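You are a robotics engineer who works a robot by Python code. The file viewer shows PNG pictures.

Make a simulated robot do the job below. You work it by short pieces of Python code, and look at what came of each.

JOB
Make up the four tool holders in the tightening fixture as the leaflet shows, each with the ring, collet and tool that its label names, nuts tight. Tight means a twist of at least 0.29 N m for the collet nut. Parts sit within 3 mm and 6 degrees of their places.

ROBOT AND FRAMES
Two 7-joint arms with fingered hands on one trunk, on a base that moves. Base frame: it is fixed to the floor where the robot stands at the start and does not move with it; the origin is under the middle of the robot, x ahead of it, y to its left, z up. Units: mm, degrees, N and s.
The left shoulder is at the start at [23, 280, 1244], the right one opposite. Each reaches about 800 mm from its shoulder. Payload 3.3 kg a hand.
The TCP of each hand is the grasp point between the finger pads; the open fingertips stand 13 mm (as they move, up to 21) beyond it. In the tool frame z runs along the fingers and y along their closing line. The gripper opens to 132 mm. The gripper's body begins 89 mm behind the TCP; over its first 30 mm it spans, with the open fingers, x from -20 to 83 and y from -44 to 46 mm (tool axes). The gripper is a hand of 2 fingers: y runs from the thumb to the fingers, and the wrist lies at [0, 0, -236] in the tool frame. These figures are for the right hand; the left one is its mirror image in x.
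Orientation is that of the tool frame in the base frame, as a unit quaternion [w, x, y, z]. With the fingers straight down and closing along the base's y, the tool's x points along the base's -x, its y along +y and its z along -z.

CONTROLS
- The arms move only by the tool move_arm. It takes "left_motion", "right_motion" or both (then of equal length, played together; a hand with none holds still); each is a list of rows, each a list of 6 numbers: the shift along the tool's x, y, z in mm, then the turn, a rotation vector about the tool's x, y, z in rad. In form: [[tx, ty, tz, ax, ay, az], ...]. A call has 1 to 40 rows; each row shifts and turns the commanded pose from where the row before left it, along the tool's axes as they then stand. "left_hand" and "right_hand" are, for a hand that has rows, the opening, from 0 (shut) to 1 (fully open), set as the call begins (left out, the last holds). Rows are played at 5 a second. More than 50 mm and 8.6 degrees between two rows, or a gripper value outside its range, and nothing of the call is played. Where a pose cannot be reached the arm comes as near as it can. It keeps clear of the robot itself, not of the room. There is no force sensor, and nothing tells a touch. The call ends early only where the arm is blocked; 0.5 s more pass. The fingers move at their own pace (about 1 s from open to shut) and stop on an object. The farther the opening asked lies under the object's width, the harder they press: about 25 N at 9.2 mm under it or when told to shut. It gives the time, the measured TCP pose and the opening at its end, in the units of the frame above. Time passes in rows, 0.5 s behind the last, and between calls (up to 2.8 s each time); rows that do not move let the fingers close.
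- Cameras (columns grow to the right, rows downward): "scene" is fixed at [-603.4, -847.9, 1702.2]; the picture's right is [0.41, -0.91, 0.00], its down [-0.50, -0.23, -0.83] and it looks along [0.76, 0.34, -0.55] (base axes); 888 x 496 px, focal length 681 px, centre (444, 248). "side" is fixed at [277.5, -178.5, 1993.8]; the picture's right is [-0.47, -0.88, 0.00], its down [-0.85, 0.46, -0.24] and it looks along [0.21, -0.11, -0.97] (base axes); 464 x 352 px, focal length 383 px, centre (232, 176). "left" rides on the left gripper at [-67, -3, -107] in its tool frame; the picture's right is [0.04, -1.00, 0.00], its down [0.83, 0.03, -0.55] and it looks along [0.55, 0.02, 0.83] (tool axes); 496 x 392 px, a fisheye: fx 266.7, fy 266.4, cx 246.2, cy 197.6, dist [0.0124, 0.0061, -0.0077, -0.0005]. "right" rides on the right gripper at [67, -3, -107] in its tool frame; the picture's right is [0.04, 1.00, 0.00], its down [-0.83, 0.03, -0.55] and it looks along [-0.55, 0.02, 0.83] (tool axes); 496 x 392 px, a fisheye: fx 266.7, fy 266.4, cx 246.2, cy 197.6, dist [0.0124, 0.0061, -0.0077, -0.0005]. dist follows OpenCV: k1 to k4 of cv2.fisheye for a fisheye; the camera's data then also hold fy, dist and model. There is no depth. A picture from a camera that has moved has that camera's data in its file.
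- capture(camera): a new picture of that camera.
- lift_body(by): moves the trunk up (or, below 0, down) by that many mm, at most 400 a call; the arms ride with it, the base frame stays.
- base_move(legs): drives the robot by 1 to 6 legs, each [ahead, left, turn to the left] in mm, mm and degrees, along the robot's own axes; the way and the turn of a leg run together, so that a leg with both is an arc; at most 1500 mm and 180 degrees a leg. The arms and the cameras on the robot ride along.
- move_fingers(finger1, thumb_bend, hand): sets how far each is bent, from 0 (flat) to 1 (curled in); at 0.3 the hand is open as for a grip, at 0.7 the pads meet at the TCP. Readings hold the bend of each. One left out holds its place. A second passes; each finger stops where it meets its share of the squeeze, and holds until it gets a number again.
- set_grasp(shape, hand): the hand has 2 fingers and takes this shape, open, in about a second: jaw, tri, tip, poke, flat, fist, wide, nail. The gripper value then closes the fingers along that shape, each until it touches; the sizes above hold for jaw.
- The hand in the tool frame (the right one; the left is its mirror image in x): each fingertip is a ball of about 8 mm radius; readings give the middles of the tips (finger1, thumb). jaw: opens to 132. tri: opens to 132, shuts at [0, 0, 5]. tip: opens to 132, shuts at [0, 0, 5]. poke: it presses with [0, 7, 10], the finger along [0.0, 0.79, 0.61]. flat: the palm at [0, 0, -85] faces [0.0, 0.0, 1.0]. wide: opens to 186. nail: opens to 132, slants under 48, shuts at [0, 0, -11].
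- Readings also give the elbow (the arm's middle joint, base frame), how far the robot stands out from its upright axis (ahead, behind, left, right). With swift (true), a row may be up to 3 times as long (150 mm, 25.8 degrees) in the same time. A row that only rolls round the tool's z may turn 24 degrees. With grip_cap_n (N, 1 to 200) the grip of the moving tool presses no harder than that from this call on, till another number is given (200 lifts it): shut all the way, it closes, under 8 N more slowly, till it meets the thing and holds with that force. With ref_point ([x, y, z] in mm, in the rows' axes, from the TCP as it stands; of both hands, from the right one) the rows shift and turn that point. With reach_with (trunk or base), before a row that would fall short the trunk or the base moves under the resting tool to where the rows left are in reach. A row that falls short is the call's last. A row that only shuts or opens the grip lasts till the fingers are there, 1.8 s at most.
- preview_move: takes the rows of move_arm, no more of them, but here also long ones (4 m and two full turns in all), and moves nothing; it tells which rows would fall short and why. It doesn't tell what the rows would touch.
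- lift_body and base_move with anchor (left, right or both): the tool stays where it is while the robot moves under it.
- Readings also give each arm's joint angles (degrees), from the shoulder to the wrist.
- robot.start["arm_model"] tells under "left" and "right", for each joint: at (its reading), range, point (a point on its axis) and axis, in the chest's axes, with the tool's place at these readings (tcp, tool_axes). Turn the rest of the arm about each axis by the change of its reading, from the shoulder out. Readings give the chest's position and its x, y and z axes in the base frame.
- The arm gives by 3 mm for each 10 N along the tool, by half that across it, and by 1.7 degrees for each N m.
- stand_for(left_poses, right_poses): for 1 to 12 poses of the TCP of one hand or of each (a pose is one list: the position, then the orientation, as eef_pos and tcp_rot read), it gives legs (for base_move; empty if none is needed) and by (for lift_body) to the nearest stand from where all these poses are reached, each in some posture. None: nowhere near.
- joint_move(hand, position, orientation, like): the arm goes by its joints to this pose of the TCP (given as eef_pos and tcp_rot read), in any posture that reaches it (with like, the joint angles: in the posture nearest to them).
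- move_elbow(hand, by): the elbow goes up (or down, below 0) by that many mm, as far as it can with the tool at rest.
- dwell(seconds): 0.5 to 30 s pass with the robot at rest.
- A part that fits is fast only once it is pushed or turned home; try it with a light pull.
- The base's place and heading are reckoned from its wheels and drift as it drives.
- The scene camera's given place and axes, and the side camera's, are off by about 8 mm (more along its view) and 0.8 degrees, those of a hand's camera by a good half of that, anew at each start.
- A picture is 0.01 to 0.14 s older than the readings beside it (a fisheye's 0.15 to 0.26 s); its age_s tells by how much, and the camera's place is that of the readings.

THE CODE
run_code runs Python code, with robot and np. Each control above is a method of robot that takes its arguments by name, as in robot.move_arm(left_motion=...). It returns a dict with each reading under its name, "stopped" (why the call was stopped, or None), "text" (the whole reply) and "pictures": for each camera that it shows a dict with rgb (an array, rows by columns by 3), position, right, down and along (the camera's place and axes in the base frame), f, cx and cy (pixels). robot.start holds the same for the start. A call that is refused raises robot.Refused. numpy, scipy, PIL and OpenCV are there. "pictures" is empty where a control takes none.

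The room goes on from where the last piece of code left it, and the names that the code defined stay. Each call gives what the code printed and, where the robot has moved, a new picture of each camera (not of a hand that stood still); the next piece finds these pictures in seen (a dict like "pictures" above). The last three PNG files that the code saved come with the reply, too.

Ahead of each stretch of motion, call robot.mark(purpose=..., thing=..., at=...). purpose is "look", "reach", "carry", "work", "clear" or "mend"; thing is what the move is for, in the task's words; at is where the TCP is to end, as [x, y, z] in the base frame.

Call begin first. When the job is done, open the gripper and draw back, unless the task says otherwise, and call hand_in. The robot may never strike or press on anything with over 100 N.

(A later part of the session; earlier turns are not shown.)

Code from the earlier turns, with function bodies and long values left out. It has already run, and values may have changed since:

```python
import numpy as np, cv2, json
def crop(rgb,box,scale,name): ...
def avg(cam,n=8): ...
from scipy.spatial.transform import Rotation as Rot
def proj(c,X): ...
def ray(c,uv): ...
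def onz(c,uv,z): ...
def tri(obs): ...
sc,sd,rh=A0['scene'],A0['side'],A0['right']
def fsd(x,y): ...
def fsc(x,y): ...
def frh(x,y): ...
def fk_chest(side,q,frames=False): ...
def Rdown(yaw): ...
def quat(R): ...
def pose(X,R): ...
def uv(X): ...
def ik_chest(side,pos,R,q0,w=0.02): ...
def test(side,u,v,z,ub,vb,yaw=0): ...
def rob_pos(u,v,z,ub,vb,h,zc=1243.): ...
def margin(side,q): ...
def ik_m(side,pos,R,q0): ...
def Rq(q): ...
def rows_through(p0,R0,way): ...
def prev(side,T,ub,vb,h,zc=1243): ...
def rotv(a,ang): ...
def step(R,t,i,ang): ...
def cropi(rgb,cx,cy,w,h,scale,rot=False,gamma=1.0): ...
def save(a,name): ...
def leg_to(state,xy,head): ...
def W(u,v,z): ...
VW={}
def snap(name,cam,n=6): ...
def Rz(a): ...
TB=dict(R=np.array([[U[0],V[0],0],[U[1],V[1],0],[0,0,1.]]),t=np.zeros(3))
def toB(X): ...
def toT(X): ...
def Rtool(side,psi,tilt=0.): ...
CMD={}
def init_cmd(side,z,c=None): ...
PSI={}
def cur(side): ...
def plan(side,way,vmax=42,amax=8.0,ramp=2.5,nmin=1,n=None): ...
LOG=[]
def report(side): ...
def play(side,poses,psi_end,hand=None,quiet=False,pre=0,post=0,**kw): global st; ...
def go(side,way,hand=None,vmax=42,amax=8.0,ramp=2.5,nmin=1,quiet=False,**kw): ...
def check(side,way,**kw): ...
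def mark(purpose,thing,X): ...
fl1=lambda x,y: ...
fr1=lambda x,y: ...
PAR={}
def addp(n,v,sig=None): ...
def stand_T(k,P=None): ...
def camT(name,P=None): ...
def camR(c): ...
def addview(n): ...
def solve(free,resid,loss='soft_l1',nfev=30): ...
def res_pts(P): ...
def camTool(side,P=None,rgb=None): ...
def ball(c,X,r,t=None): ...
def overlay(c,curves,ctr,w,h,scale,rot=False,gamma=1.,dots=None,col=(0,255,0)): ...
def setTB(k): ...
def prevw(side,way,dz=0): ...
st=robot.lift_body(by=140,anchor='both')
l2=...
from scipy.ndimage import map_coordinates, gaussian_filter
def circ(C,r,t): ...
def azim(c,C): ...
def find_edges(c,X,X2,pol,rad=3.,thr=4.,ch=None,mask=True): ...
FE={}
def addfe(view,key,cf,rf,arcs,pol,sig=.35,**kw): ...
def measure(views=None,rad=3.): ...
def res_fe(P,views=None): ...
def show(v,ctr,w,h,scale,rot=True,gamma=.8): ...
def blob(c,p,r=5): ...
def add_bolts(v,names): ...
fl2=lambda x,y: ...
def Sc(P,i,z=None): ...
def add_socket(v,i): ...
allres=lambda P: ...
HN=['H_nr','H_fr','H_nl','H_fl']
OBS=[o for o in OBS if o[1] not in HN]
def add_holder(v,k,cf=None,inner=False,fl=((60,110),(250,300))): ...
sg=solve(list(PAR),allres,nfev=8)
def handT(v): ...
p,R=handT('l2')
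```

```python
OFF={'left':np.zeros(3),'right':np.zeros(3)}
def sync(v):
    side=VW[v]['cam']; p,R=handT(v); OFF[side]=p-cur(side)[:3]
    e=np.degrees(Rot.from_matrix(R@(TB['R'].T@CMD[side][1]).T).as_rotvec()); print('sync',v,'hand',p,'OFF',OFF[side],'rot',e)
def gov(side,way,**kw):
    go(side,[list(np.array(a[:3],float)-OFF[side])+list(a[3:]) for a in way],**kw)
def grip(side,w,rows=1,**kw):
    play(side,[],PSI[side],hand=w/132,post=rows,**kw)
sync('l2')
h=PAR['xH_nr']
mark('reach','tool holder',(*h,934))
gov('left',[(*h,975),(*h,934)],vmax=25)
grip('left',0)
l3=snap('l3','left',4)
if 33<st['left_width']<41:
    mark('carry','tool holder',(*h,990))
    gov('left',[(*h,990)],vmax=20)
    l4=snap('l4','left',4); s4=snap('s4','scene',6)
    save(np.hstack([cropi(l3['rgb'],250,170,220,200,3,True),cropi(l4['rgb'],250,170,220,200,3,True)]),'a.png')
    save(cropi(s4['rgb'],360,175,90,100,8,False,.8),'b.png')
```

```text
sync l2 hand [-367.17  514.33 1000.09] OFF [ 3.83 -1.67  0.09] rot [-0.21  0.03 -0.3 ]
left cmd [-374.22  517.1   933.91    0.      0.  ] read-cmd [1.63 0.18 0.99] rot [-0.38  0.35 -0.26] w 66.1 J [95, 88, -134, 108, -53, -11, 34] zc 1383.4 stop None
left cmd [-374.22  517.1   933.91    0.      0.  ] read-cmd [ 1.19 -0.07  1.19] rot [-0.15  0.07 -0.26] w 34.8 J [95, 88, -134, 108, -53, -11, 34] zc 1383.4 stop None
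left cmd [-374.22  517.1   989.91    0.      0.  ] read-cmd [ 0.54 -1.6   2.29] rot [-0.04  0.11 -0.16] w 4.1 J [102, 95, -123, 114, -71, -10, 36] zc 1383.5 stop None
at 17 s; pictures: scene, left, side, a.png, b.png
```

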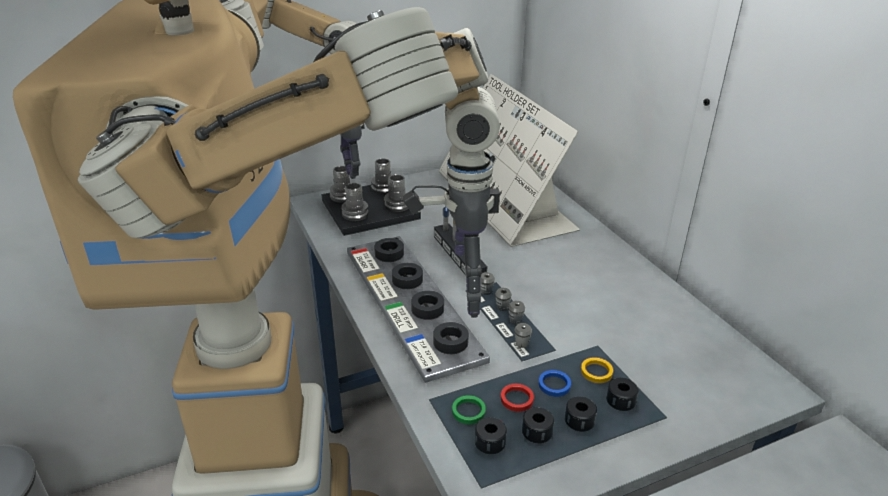

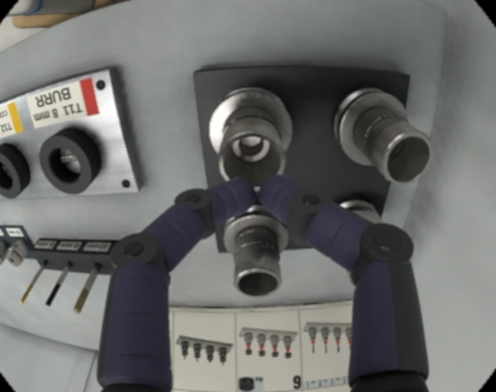

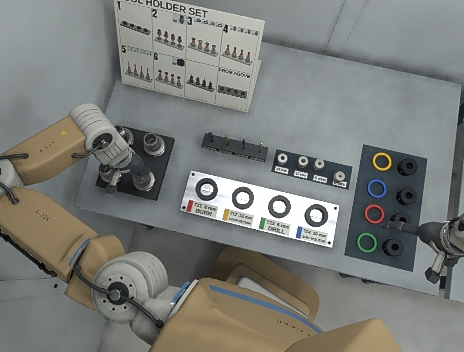

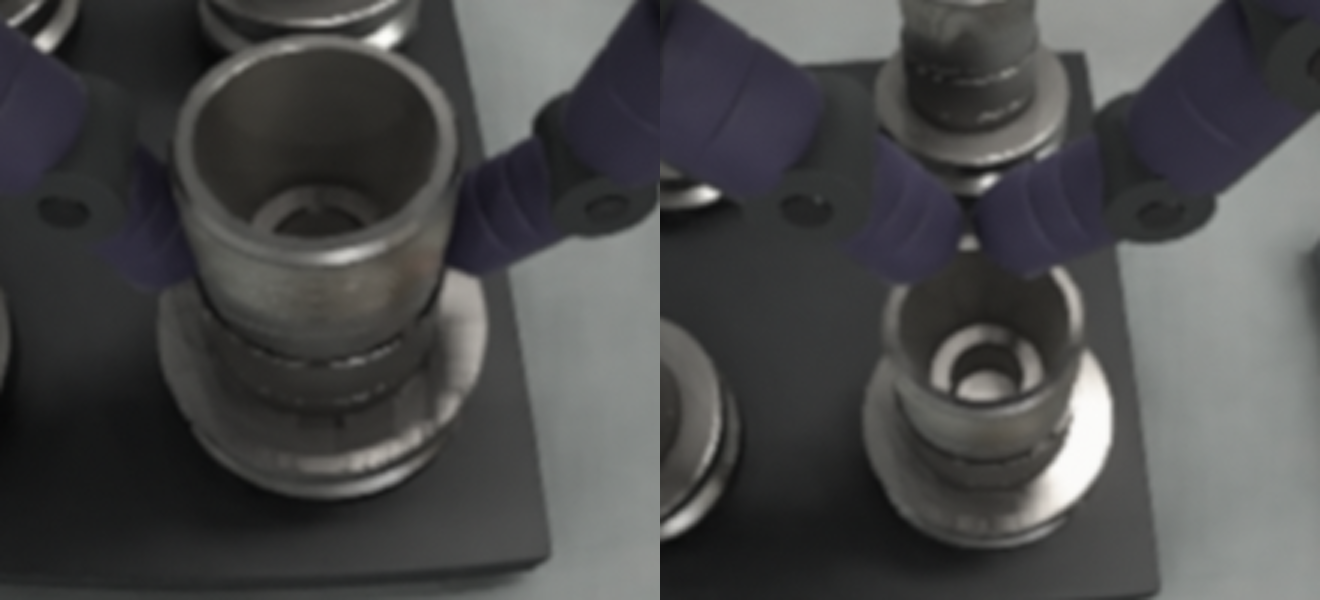

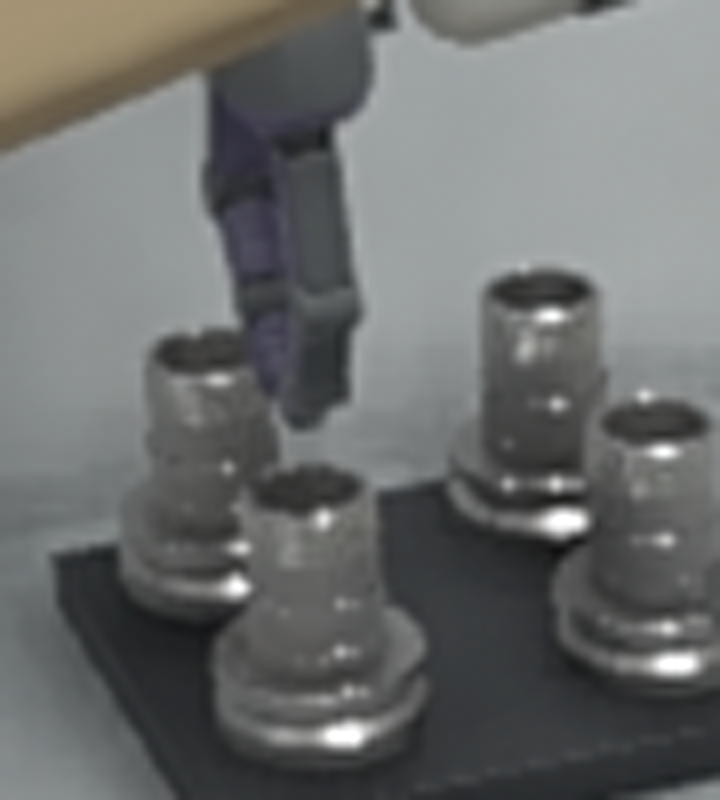

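```python
for s_,c_,z in LOG[-3:]: print(z['time_s'],z['left_width'],z['left_fingertips'],z['left_bend'])
print(LOG[-2][2]['text'])
def reg(v,bolts=(),socks=(),holders=(),inner=(),rads=(6,3,2)):
    addview(v)
    for i in socks: add_socket(v,i)
    for k in holders: add_holder(v,k,inner=k in inner)
    for rad in rads:
        measure([v],rad); solve(['v_'+v],lambda P:res_fe(P,[v]))
    add_bolts(v,bolts)
    print(v,PAR['v_'+v],'n',len(res_fe(PAR,[v])),'med px',np.median(np.abs(res_fe(PAR,[v])))*.35)
reg('l4',('boltFL','boltNL'),(0,),('H_fr','H_nl','H_nr'),('H_nr',))
reg('l3',(),(0,),('H_nl','H_nr'))
for v in ('l3','l4'):
    p,R=handT(v); print(v,'hand',p,'holder top in tool',R.T@(np.r_[PAR['xH_nr'],PAR['Hg'][0]]-p))
c=camTool('left',rgb=l3['rgb']); c4=camTool('left',rgb=l4['rgb'])
save(np.hstack([overlay(c,[ball(c,X,8) for X in l3['tips']],(250,190),260,200,2.6,True,.7),overlay(c4,[ball(c,X,8) for X in l4['tips']],(250,190),260,200,2.6,True,.7)]),'a.png')
save(np.hstack([show('l3',(250,196),400,392,1.7),show('l4',(250,196),400,392,1.7)]),'b.png')
```

```text
13.5 66.1 [[-0.5, 41.2, 5.5], [-0.7, -40.9, 4.9]] [0.5, 0.5]
15.6 34.8 [[-0.4, 24.6, 5.9], [-0.2, -25.2, 4.2]] [0.6, 0.6]
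17.1 4.1 [[0.0, 8.5, 4.6], [0.6, -10.5, 3.8]] [0.69, 0.69]
time_s: 15.6
left_eef_pos: [633.3, -70.8, 935.1]
left_tcp_rot: [-0.001, 0.933, -0.36, -0.001]
left_width: 34.8
left_shape: jaw
left_bend: [0.6, 0.6]
left_fingertips: [[-0.4, 24.6, 5.9], [-0.2, -25.2, 4.2]]
left_joint angles: [95.1, 87.7, -133.9, 107.7, -52.6, -10.9, 33.9]
left_elbow: [598.8, 84.8, 1369.5]
right_eef_pos: [146.1, -559.9, 1148.8]
right_tcp_rot: [-0.001, 0.499, 0.867, -0.001]
right_width: 131.9
right_shape: jaw
right_bend: [0.3, 0.3]
right_fingertips: [[-0.2, 73.5, 5.5], [-0.3, -74.0, 5.1]]
right_joint angles: [117.6, 13.9, -114.0, 100.4, -68.5, 23.1, 85.3]
right_elbow: [-59.0, -563.2, 1506.9]
left joints allow a turn about the tool's z of: [200.0, -130.0]
trunk travel left (down, up): [-665.0, 96.0]
robot x, y, heading: [80.6, -151.5, -59.9]
stands out: [422.0, 301.0, 632.0, 384.0]
chest position: [83.8, -157.8, 1383.4]
chest axes: [[0.5023, -0.8647, -0.0041], [0.8647, 0.5023, -0.0021], [0.0039, -0.0025, 1.0]]
l4 [-0.54 -0.32 -2.71  0.12 -0.23 -0.21] n 313 med px 0.24167397146463146
l3 [-0.29  0.68 -0.45 -0.12 -0.09 -0.12] n 360 med px 0.22071183039196388
l3 hand [-370.13  514.71  933.72] holder top in tool [  0.6   -0.27 -20.45]
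l4 hand [-370.28  514.81  988.85] holder top in tool [ 0.64 -0.21 34.69]
at 17 s; pictures: a.png, b.png
```

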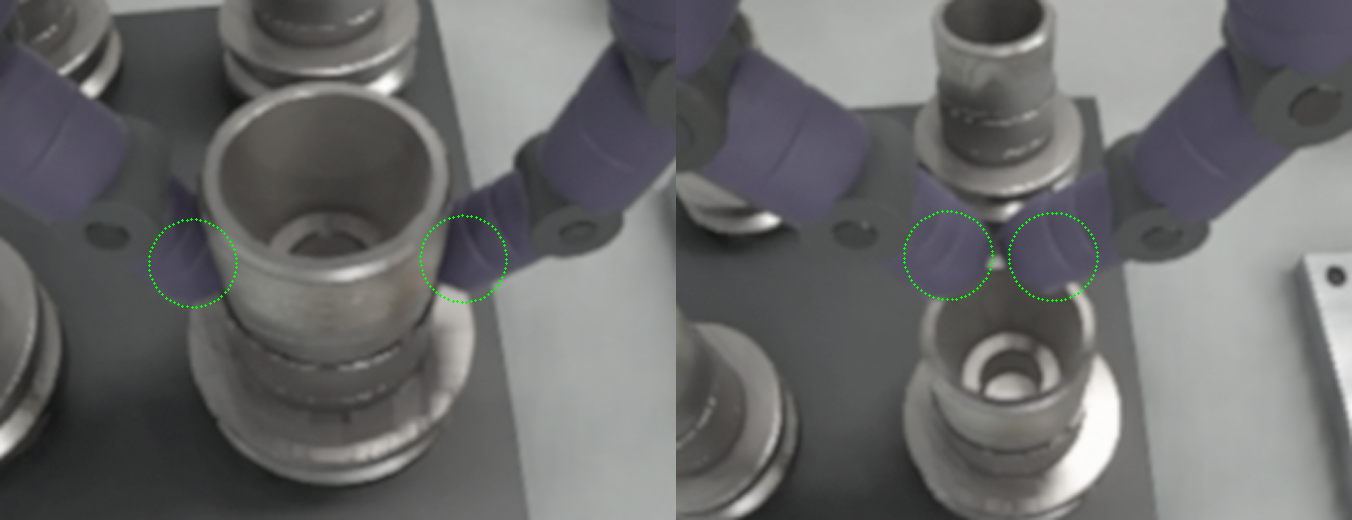

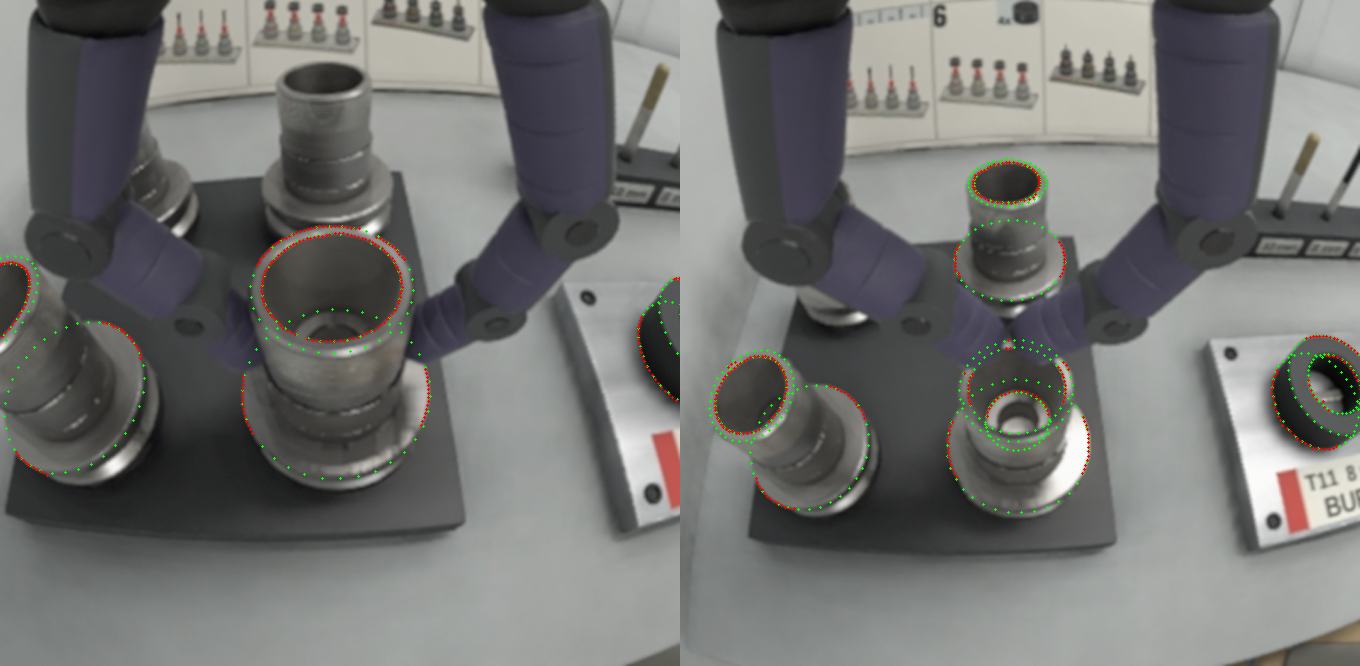

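```python
l5=snap('l5','left',4); s5=snap('s5','scene',6); d5=snap('d5','side',6)
print(l4['position'],l5['position'],seen['left']['position'])
save(np.vstack([np.hstack([cropi(x['rgb'],250,150,110,130,4,True,.8) for x in (l2,l4,l5)]),
 np.hstack([cropi(x['rgb'],355,198,55,55,8,False,.8) for x in (sc,s4,s5)])]),'a.png')
```

```text
[ 586.3  -24.5 1098.6] [ 586.3  -24.5 1098.6] [ 586.3  -24.5 1098.6]
at 17 s; pictures: a.png
```

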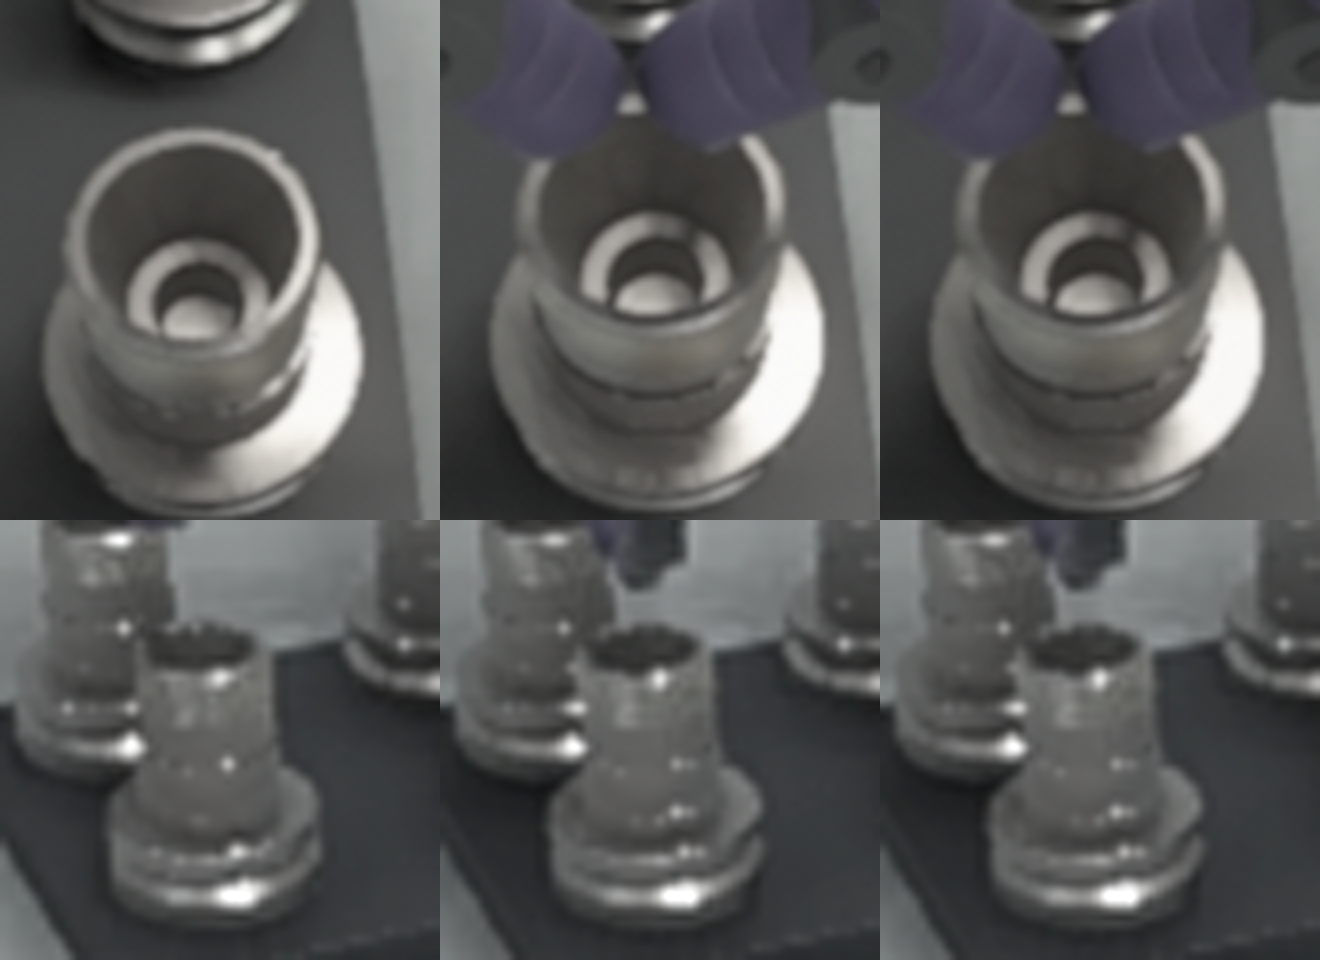

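```python
def unwrap_plane(c,C,zr,wr,scale=8,gamma=.8):
    """picture resampled on the upright plane through C that faces the camera"""
    az=np.radians(azim(c,np.r_[C[:2],0])); e=np.array([-np.sin(az),np.cos(az),0])
    zz,ww=np.meshgrid(np.arange(zr[1],zr[0],-1/scale),np.arange(-wr,wr,1/scale),indexing='ij')
    X=np.c_[C[0]+ww.ravel()*e[0],C[1]+ww.ravel()*e[1],zz.ravel()]; p=proj(c,X).astype(np.float32).reshape(*zz.shape,2)
    a=cv2.remap(c['rgb'],p[...,0],p[...,1],cv2.INTER_CUBIC); a=(255*(a/255.)**gamma).astype(np.uint8)
    for z in range(int(np.ceil(zr[0]/10)*10),int(zr[1]),10):
        y=int((zr[1]-z)*scale); cv2.line(a,(0,y),(14,y),(255,255,0),1); cv2.putText(a,str(z),(15,y+4),0,.38,(255,255,0),1)
    for w in range(-int(wr//10)*10,int(wr)+1,10):
        x=int((w+wr)*scale); cv2.line(a,(x,0),(x,10 if w else 20),(255,255,0),1)
    return a
save(np.hstack([unwrap_plane(camT('l3'),PAR['xH_fr'],(850,975),40,5.5),unwrap_plane(camT('rh'),PAR['xH_fl'],(850,975),40,5.5),unwrap_plane(camT('sc'),PAR['xH_fr'],(850,975),40,5.5)]),'a.png')
def fingerplane(side,rgb,x=0,scale=5):
    c=camTool(side,rgb=rgb); zz,yy=np.meshgrid(np.arange(-80,30,1/scale),np.arange(-80,80,1/scale),indexing='ij')
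    p=proj(c,np.c_[np.full(zz.size,x),yy.ravel(),zz.ravel()]).astype(np.float32).reshape(*zz.shape,2)
    a=cv2.remap(rgb,p[...,0],p[...,1],cv2.INTER_CUBIC); a=(255*(a/255.)**.6).astype(np.uint8)
    for z in range(-70,30,10): y=int((z+80)*scale); cv2.line(a,(0,y),(14,y),(255,255,0),1); cv2.putText(a,str(z),(15,y+4),0,.38,(255,255,0),1)
    for w in range(-70,80,10): x_=int((w+80)*scale); cv2.line(a,(x_,0),(x_,10 if w else 20),(255,255,0),1)
    return a
save(np.hstack([fingerplane('left',l3['rgb'],-4,4.3),fingerplane('left',l5['rgb'],-4,4.3)]),'b.png')
```

```text
at 17 s; pictures: a.png, b.png
```

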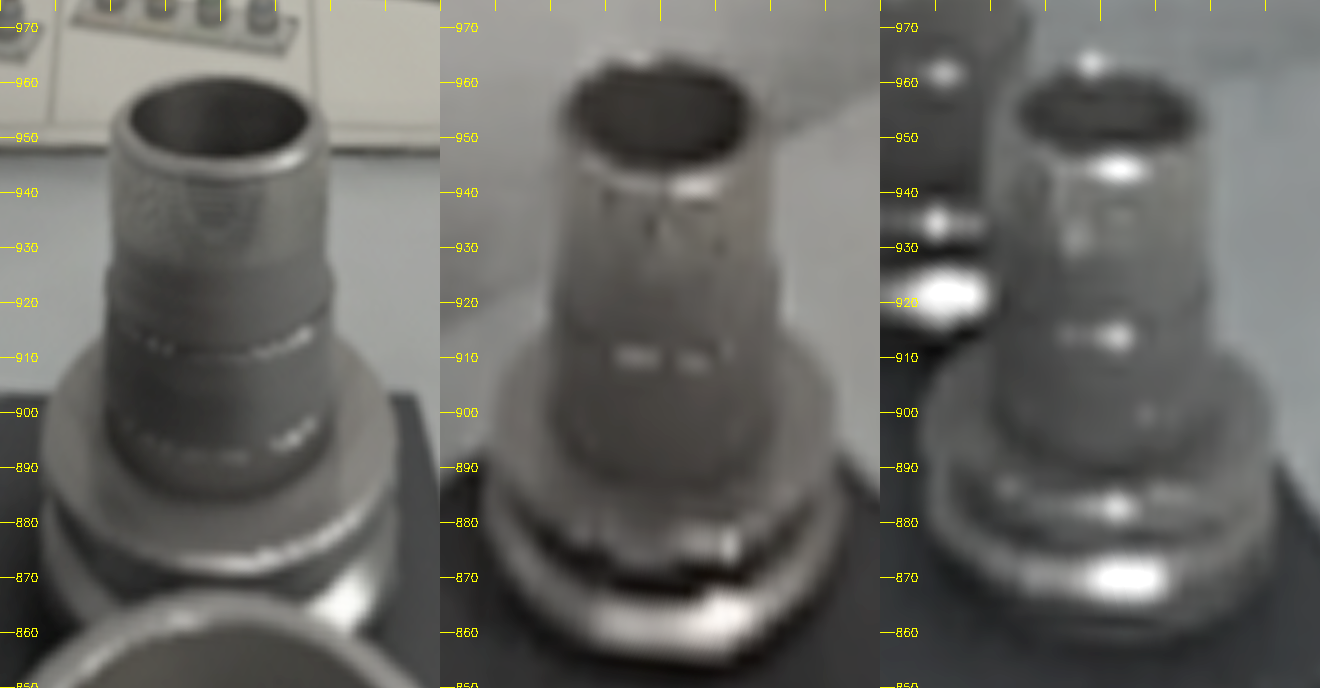

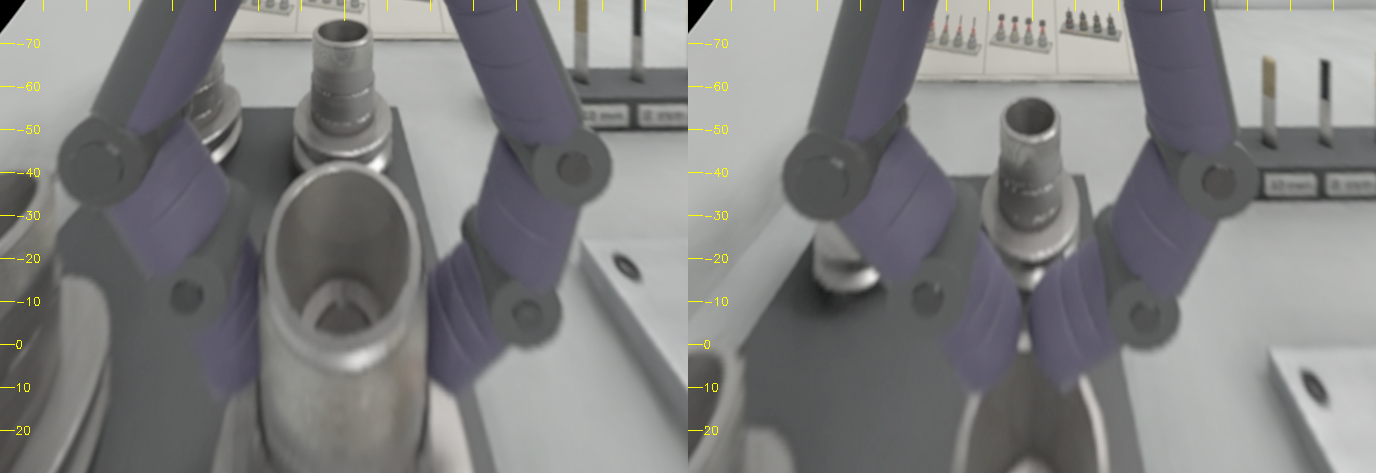

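```python
h=PAR['xH_nr']+[0,0.6]
mark('mend','tool holder',(*h,917))
gov('left',[(*h,917)],vmax=18,hand=64/132,pre=2)
grip('left',0); print(st['time_s'],st['left_fingertips'])
l6=snap('l6','left',3)
gov('left',[(*h,925)],vmax=3,post=2); print(st['time_s'],st['left_fingertips'])
l7=snap('l7','left',3)
save(np.hstack([cropi(x['rgb'],250,200,260,280,2.5,True,.8) for x in (l6,l7)]),'a.png')
print(l6['position'],l7['position'])
```

```text
left cmd [-374.22  517.7   916.91    0.      0.  ] read-cmd [1.53 0.44 1.49] rot [-0.3   0.13 -0.16] w 63.9 J [89, 85, -133, 105, -47, -11, 34] zc 1383.5 stop None
left cmd [-374.22  517.7   916.91    0.      0.  ] read-cmd [1.51 0.16 1.19] rot [-0.15  0.07 -0.26] w 35.8 J [89, 85, -133, 105, -47, -11, 34] zc 1383.4 stop None
21.6 [[-0.2, 26.3, 4.4], [0.1, -25.4, 4.2]]
left cmd [-374.22  517.7   924.91    0.      0.  ] read-cmd [1.94 0.13 1.89] rot [-0.15  0.07 -0.16] w 35.7 J [90, 87, -131, 107, -50, -11, 34] zc 1382.9 stop None
23.5 [[-0.2, 26.3, 4.4], [0.1, -25.4, 4.2]]
[ 586.6  -23.6 1024.5] [ 586.4  -25.  1033. ]
at 24 s; pictures: scene, left, side, a.png
```

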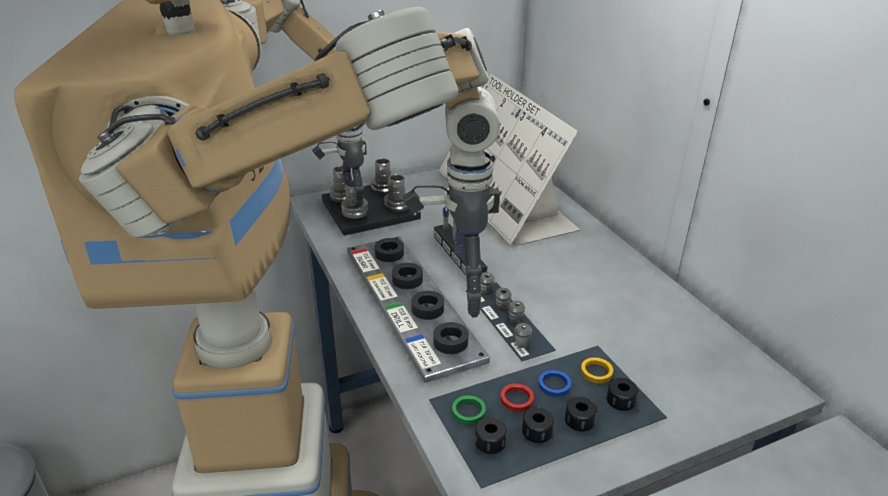

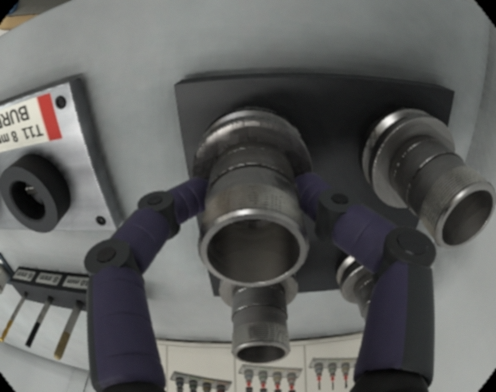

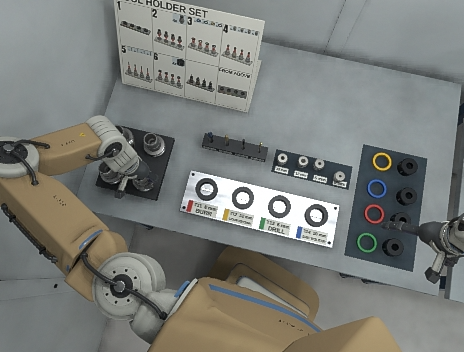

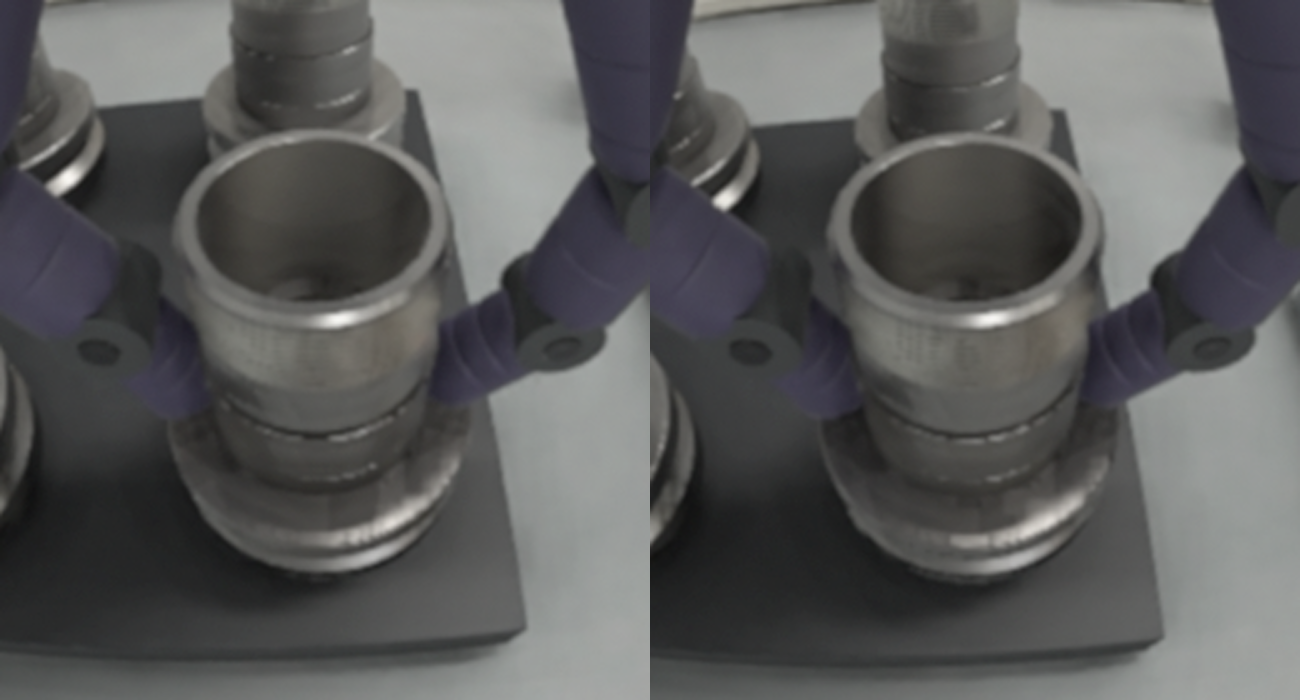

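```python
def shift(a,b,box):
    x0,y0,x1,y1=box; A=a['rgb'].astype(np.float32).mean(2); B=b['rgb'].astype(np.float32).mean(2)
    gA=cv2.Laplacian(cv2.GaussianBlur(A,(0,0),1.5),cv2.CV_32F); gB=cv2.Laplacian(cv2.GaussianBlur(B,(0,0),1.5),cv2.CV_32F)
    m=14; r=cv2.matchTemplate(gB[y0-m:y1+m,x0-m:x1+m],gA[y0:y1,x0:x1],cv2.TM_CCOEFF_NORMED)
    j,i=np.unravel_index(r.argmax(),r.shape); j=min(max(j,1),2*m-1); i=min(max(i,1),2*m-1)
    p=lambda a,b,c:.5*(a-c)/(a-2*b+c)
    return np.array([i-m+p(*r[j,i-1:i+2]),j-m+p(*r[j-1:j+2,i]),r.max()])
box=(205,205,300,275)
print('6->7',shift(l6,l7,box),'7->now',shift(l7,seen['left'],box))
mark('carry','tool holder',(*h,965))
gov('left',[(*h,935)],vmax=5); l8=snap('l8','left',2); d=shift(l7,l8,box); print('7->8',d)
if abs(d[1])<2.5:
    gov('left',[(*h,965)],vmax=10); l9=snap('l9','left',3); print('8->9',shift(l8,l9,box))
    s9=snap('s9','scene',8)
    save(np.hstack([cropi(s9['rgb'],355,190,70,80,9,False,.7),cropi(l9['rgb'],250,180,200,240,3,True,.7)]),'a.png')
```

```text
6->7 [-0.85 -0.17  0.87] 7->now [-0.01  0.    1.  ]
left cmd [-374.22  517.7   934.91    0.      0.  ] read-cmd [ 0.53 -0.99  2.29] rot [-0.15  0.07 -0.16] w 35.7 J [92, 88, -130, 108, -53, -11, 34] zc 1382.9 stop None
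7->8 [-0.15  0.5   0.92]
left cmd [-374.22  517.7   964.91    0.      0.  ] read-cmd [2.18 0.62 1.79] rot [-0.15  0.07 -0.16] w 35.8 J [96, 92, -124, 112, -63, -11, 35] zc 1382.9 stop None
8->9 [-0.47 -1.4   0.88]
at 26 s; pictures: scene, left, side, a.png
```

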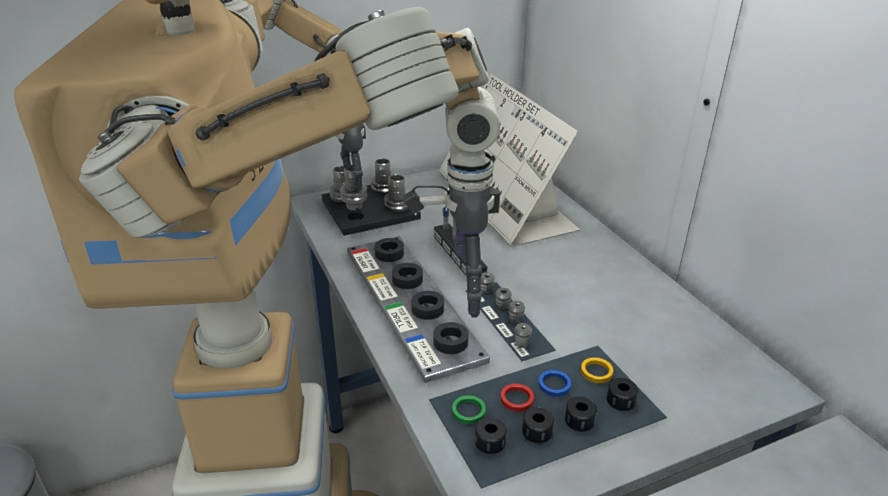

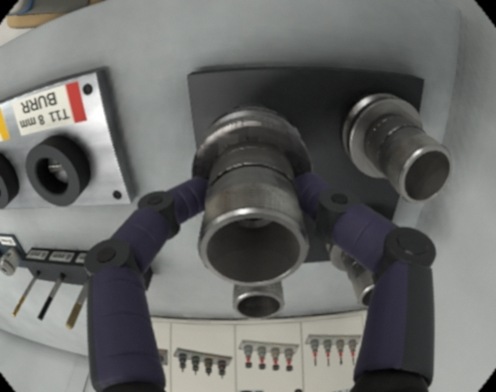

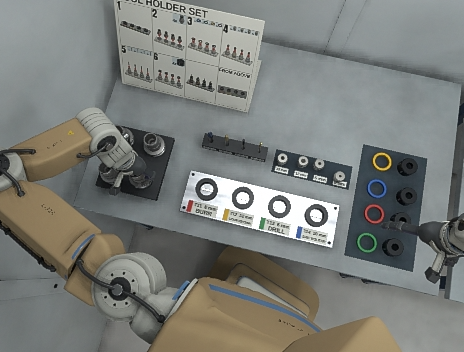

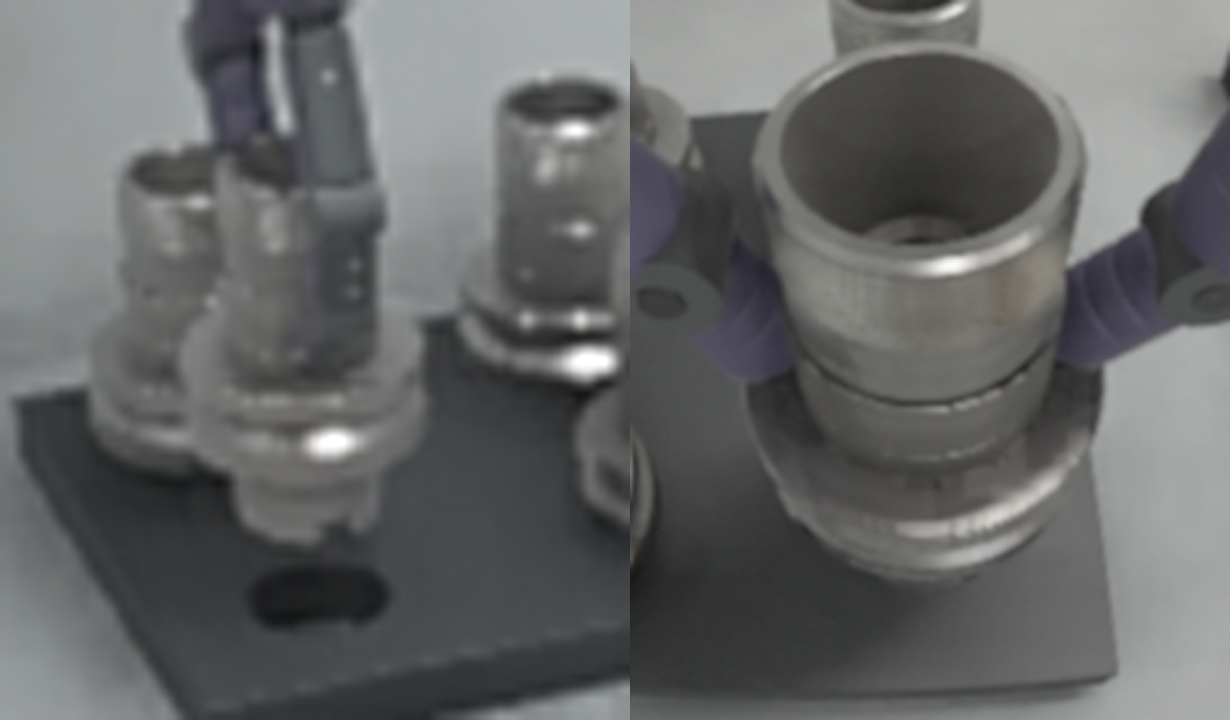

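```python
def circ(C,r,t):
    C=np.array(C,float); t=np.radians(t); e=r*np.c_[np.cos(t),np.sin(t),0*t]
    if len(C)>3:
        e=e@Rot.from_rotvec([-C[4],C[3],0]).as_matrix().T
    return C[:3]+e
_az=azim
def azim(c,C): d=c['position']-np.array(C)[:3]; return np.degrees(np.arctan2(d[1],d[0]))
def measure(views=None,rad=3.,keys=None):
    for (v,key),f in FE.items():
        if views and v not in views: continue
        if keys and not key.startswith(keys): continue
        c=camT(v); C=f['cf'](PAR); r=f['rf'](PAR); az=azim(c,C); T=[];Pp=[];Nn=[]
        px=r/np.linalg.norm(c['position']-C[:3])*c['f']; stp=np.degrees(2.5/px)
        for a,b in f['arcs']:
            t=az+np.linspace(a,b,max(3,int((b-a)/stp)))
            ok,p,n=find_edges(c,circ(C,r,t),circ(C,r+.3,t),f['pol'],rad,**f['kw']); T.append(t[ok]);Pp.append(p[ok]);Nn.append(n[ok])
        f['t'],f['p'],f['n']=np.concatenate(T),np.concatenate(Pp),np.concatenate(Nn)
def res_fe(P,views=None,keys=None):
    out=[]
    for v in (views or sorted(set(k[0] for k in FE))):
        fs=[f for k,f in FE.items() if k[0]==v and len(f.get('t',[])) and (not keys or k[1].startswith(keys))]
        if not fs: continue
        X=np.concatenate([circ(f['cf'](P),f['rf'](P),f['t']) for f in fs])
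        out.append(((proj(camT(v,P),X)-np.concatenate([f['p'] for f in fs]))*np.concatenate([f['n']/f['sig'] for f in fs])).sum(1))
    return np.concatenate(out)
def on_axis(q,dz):   # q=[x,y,z,tilt u,tilt v (deg)] -> centre and tilt of the circle dz along the axis
    a,b=np.radians(q[3:5]); return np.r_[q[:3]+dz*np.array([a,b,np.sqrt(1-a*a-b*b)]),a,b]
addp('Hg2',[-77,31.0,-36,21,-97,17.5])  # flange bottom dz,r ; neck line dz,r ; shank bottom dz,r
def add_hfull(v,key,qf):
    g=lambda P:P['Hg']
    addfe(v,key+'i',lambda P:on_axis(qf(P),0),lambda P:g(P)[1],[(-180,175)],+1,thr=6)
    addfe(v,key+'f',lambda P:on_axis(qf(P),g(P)[3]-g(P)[0]),lambda P:g(P)[4],[(55,85),(275,305)],-1,thr=6,sig=.5)
    addfe(v,key+'b',lambda P:on_axis(qf(P),P['Hg2'][0]),lambda P:P['Hg2'][1],[(-50,50)],-1,thr=6,sig=.5)
for k in [k for k in FE if k[0]=='l3' and k[1].startswith('H_nr')]: FE.pop(k)
reg('l6',('boltFL','boltNL'),(0,),('H_nl',)); reg('l9',('boltFL','boltNL'),(0,),('H_nl',))
for v in ('l3','l6'): add_hfull(v,'q',lambda P:np.r_[P['xH_nr'],P['Hg'][0],0,0])
add_hfull('l2','q',lambda P:np.r_[P['xH_nr'],P['Hg'][0],0,0])
for rad in (6,3,2):
    measure(['l2','l3','l6'],rad,'q'); 
    solve(['Hg2','v_l3','v_l6'],lambda P:np.r_[res_fe(P,['l2','l3','l6']),(P['Hg2'][1:]-[31,-36,21,-97,17.5])/.5])
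print(PAR['Hg2'])
sg=solve([k for k in PAR if k!='Hg2'],allres,nfev=6)
for k in ('S','Hg','xH_nr','m_left','st1'): print(k,PAR[k],sg[k].round(1))
def fit_held(v,q0,adder,rads=(6,3,2),sig=(9,9,9,3,3)):
    n='q_'+v; addp(n,q0,list(sig)); adder(v,'held',lambda P:P[n])
    for rad in rads:
        measure([v],rad,'held'); s=solve([n],lambda P:res_fe(P,[v],'held'))
    p,R=handT(v); q=PAR[n]
    print(v,'held',q,'+-',s[n].round(1),'in tool',R.T@(q[:3]-p),'med px',round(np.median(np.abs(res_fe(PAR,[v],'held')))*.35,2)); return q
p6,R6=handT('l6'); HT=R6.T@(np.r_[PAR['xH_nr'],PAR['Hg'][0]]-p6); print('top in tool at grasp',HT,p6)
p,R=handT('l9'); q9=fit_held('l9',np.r_[p+R@HT,0,0],add_hfull)
s9['stand']=0; s9['cam']='sc'
def unwrap_cyl(c,q,dzr,r,azr,scale=10,gamma=.7):
    dz,az=np.meshgrid(np.arange(dzr[1],dzr[0],-1/scale),np.arange(azr[0],azr[1],np.degrees(1/scale/r)),indexing='ij')
    a,b=np.radians(q[3:5]); X=np.c_[q[0]+dz.ravel()*a+r*np.cos(np.radians(az.ravel())),q[1]+dz.ravel()*b+r*np.sin(np.radians(az.ravel())),q[2]+dz.ravel()]
    p=proj(c,X).astype(np.float32).reshape(*dz.shape,2); im=cv2.remap(c['rgb'],p[...,0],p[...,1],cv2.INTER_CUBIC); im=(255*(im/255.)**gamma).astype(np.uint8)
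    for t in range(int(np.ceil(azr[0]/15))*15,int(azr[1]),15):
        x=int(np.radians(t-azr[0])*r*scale); cv2.line(im,(x,im.shape[0]-14),(x,im.shape[0]),(255,255,0),1); cv2.putText(im,str(t),(x-8,im.shape[0]-18),0,.4,(255,255,0),1)
    for z in range(int(np.ceil(dzr[0]/5)*5)+5,int(dzr[1]),5):
        y=int((dzr[1]-z)*scale); cv2.line(im,(0,y),(10,y),(255,255,0),1); cv2.putText(im,str(z),(12,y+4),0,.35,(255,255,0),1)
    return im
save(unwrap_cyl(camT('s9'),q9,(-110,-80),18,(-115,85),12),'a.png')
save(np.hstack([show('l9',(250,196),260,220,2.5),unwrap_plane(camT('s9'),q9,(880,990),40,5)]),'b.png')
```

```text
l6 [ 1.06  1.    0.03 -0.09 -0.08 -0.06] n 156 med px 0.15246790545080438
l9 [ 0.7  -0.5  -0.71  0.01 -0.02 -0.05] n 177 med px 0.21209196762476024
[-67.96  31.6  -36.    21.   -97.    17.5 ]
S [-185.93  110.53  535.9   888.62] [0.4 0.2 0.2 2.1]
Hg [954.4   16.26  19.01 900.33  31.61 926.83  12.18] [2.1 0.  0.1 2.1 0.  2.2 0.2]
xH_nr [-370.72  515.3 ] [0.6 0.3]
m_left [-2.93 -3.48  4.75 -0.34 -0.15  0.29] [0.8 1.4 1.8 0.1 0.1 0.1]
st1 [-0.82  3.5   0.26] [1.8 0.8 0.2]
top in tool at grasp [ -0.05   0.12 -36.93] [-370.79  515.15  917.47]
l9 held [-369.41  516.28 1002.73    0.51    0.43] +- [0.  0.1 0.1 0.1 0.1] in tool [  0.31   0.62 -35.92] med px 0.21
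at 26 s; pictures: a.png, b.png
```

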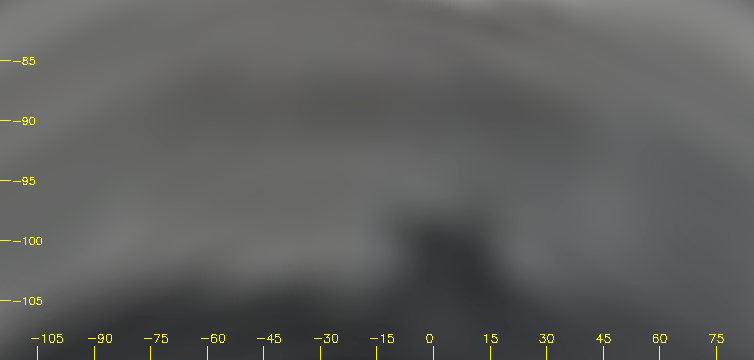

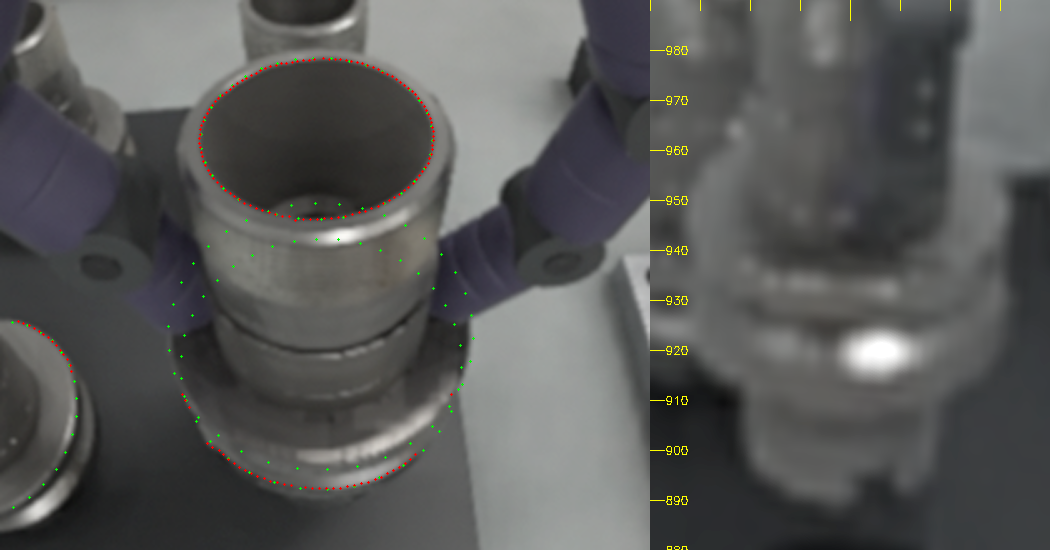

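```python
sync('l9')
S4=Sc(PAR,3)
mark('carry','tool holder',(S4[0],S4[1],966))
gov('left',[(-330,525,985,0),(-187,558,990,-2),(60,545,987,-5),(S4[0]-.5,S4[1]-.3,968,-6)],vmax=32,ramp=4)
la=snap('la','left',4); ra=snap('ra','right',6); sa=snap('sa','scene',8); sa['cam']='sc'; sa['stand']=0
print('slip',shift(l9,la,box))
```

```text
sync l9 hand [-370.09  515.83  966.82] OFF [ 4.13 -1.87  1.9 ] rot [-0.22  0.09 -0.2 ]
left cmd [141.05 537.47 966.1   -6.     0.  ] read-cmd [ 1.02 -0.52  3.1 ] rot [ 0.14 -0.07  0.03] w 35.0 J [84, -8, -109, 67, -70, 1, 89] zc 1382.8 stop None
slip [-0.42  1.05  0.48]
at 31 s; pictures: scene, left, side
```

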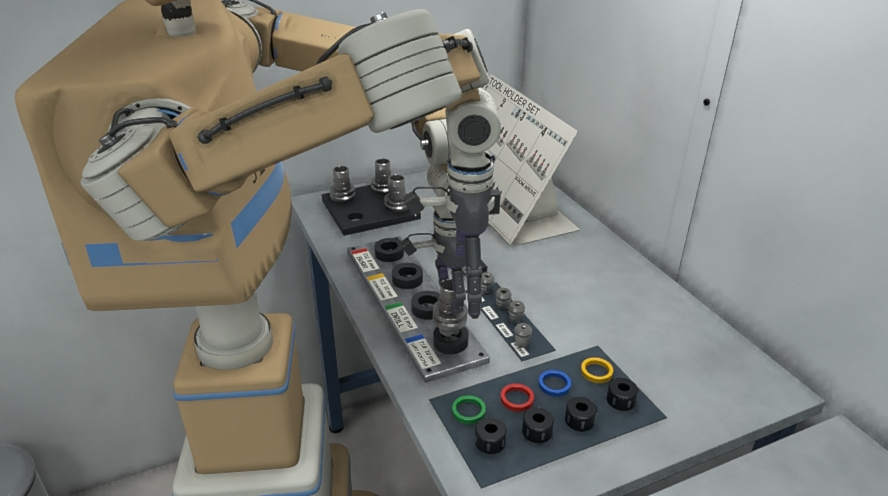

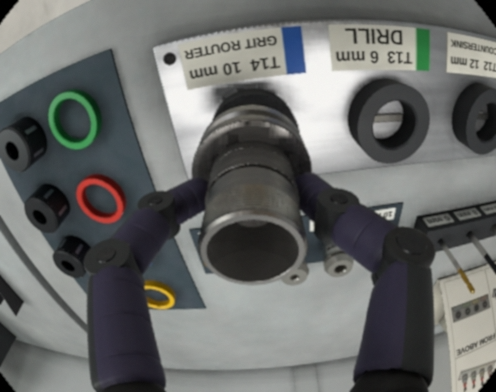

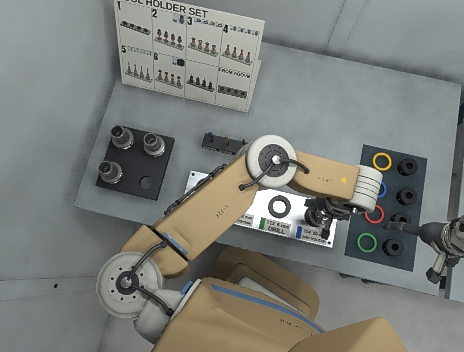

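```python
RN=['Rg','Rr','Rb','Ry']; RCH={'Rg':(-.3,1,-.7),'Rr':(1,-.5,-.5),'Rb':(-.8,-.2,1),'Ry':(.6,.4,-1)}
for k in RN: addp('x'+k,PAR[k][:2]); PAR.pop(k)
OBS=[o for o in OBS if o[1] not in RN]
addp('Rgeo',[860,27,21.3,853])  # top z, r out, r in, bottom z
def add_ring(v,key,k,cf=None):
    cf=cf or (lambda P,z:np.r_[P['x'+k],z]); kw=dict(ch=RCH[k],thr=6,mask=False)
    addfe(v,key+'ot',lambda P:cf(P,P['Rgeo'][0]),lambda P:P['Rgeo'][1],[(105,255)],-1,**kw)
    addfe(v,key+'it',lambda P:cf(P,P['Rgeo'][0]),lambda P:P['Rgeo'][2],[(-75,75)],+1,**kw)
    addfe(v,key+'ob',lambda P:cf(P,P['Rgeo'][3]),lambda P:P['Rgeo'][1],[(-70,70)],-1,sig=.5,**kw)
    addfe(v,key+'ib',lambda P:cf(P,P['Rgeo'][3]),lambda P:P['Rgeo'][2],[(110,250)],+1,sig=.5,**kw)
for v,K in (('r1',RN),('sc',RN),('sd',RN[1:]),('l1',RN[:2])):
    for k in K: add_ring(v,k,k)
for rad in (4,3,2): measure(['r1','sc','sd','l1'],rad,'R'); solve(['Rgeo']+['x'+k for k in RN],lambda P:res_fe(P,None,'R'))
for k in RN[:2]: add_ring('la',k,k)
reg('la',('boltNR',),(1,2))
add_ring('ra','Rg','Rg');add_ring('ra','Rr','Rr');add_ring('ra','Ry','Ry'); reg('ra',('boltNR',),())
sg=solve([k for k in PAR if k!='Hg2' and not k.startswith('q_')],lambda P:np.r_[res_pts(P),res_fe(P,None,('S','H','R','q'))],nfev=5)
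for k in ['S','Rgeo','m_left','m_right','v_la','mat1']+['x'+k for k in RN]: print(k,PAR[k],sg[k].round(1))
p,R=handT('la'); qa=fit_held('la',np.r_[p+R@[.3,.6,-36],0,0],add_hfull); sync('la')
print('bottom',on_axis(qa,-103)[:3],'socket',Sc(PAR,3))
save(np.vstack([unwrap_cyl(camT('sa'),qa,(-110,-88),18,(-115,85),11),unwrap_cyl(camT('ra'),qa,(-110,-88),18,(-115,85),11)]),'a.png')
save(np.hstack([show('la',(250,150),400,260,1.9),unwrap_plane(camT('sa'),qa,(870,969),35,5)[:494],unwrap_plane(camT('ra'),qa,(850,949),35,5)[:494]]),'b.png')
```

```text
la [ 2.21 -0.95  0.78 -0.23 -0.12 -0.1 ] n 333 med px 0.2300388882615409
ra [ 1.35 -1.11  0.07 -0.02 -0.09 -0.2 ] n 172 med px 0.11460791774860328
S [-185.51  110.29  536.02  889.08] [0.4 0.2 0.2 2.1]
Rgeo [865.23  27.85  21.62 855.71] [2.1 0.1 0.1 2.1]
m_left [-3.39 -3.12  4.56 -0.28 -0.14  0.18] [0.6 1.3 1.7 0.  0.1 0.1]
m_right [ 3.72  3.45 -2.33 -0.01 -0.35  0.03] [1.1 1.5 1.8 0.1 0.1 0.1]
v_la [ 0.95  0.07  0.58 -0.15 -0.11 -0.08] [0.7 0.8 0.4 0.1 0.1 0.1]
mat1 [251.33 795.93 852.5 ] [0.8 0.9 2.1]
xRg [305.96 496.07] [0.5 0.3]
xRr [314.15 584.62] [0.5 0.2]
xRb [310.46 662.68] [0.6 0.3]
xRy [313.08 750.06] [0.6 0.5]
la held [ 148.    533.68 1004.35    0.29    3.07] +- [0.  0.1 0.1 0.1 0.1] in tool [  0.75   1.23 -35.99] med px 0.24
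sync la hand [146.84 533.04 968.36] OFF [ 5.79 -4.43  2.26] rot [-0.04 -0.22 -0.08]
bottom [147.48 528.16 901.5 ] socket [145.36 536.02 889.08]
at 31 s; pictures: a.png, b.png
```

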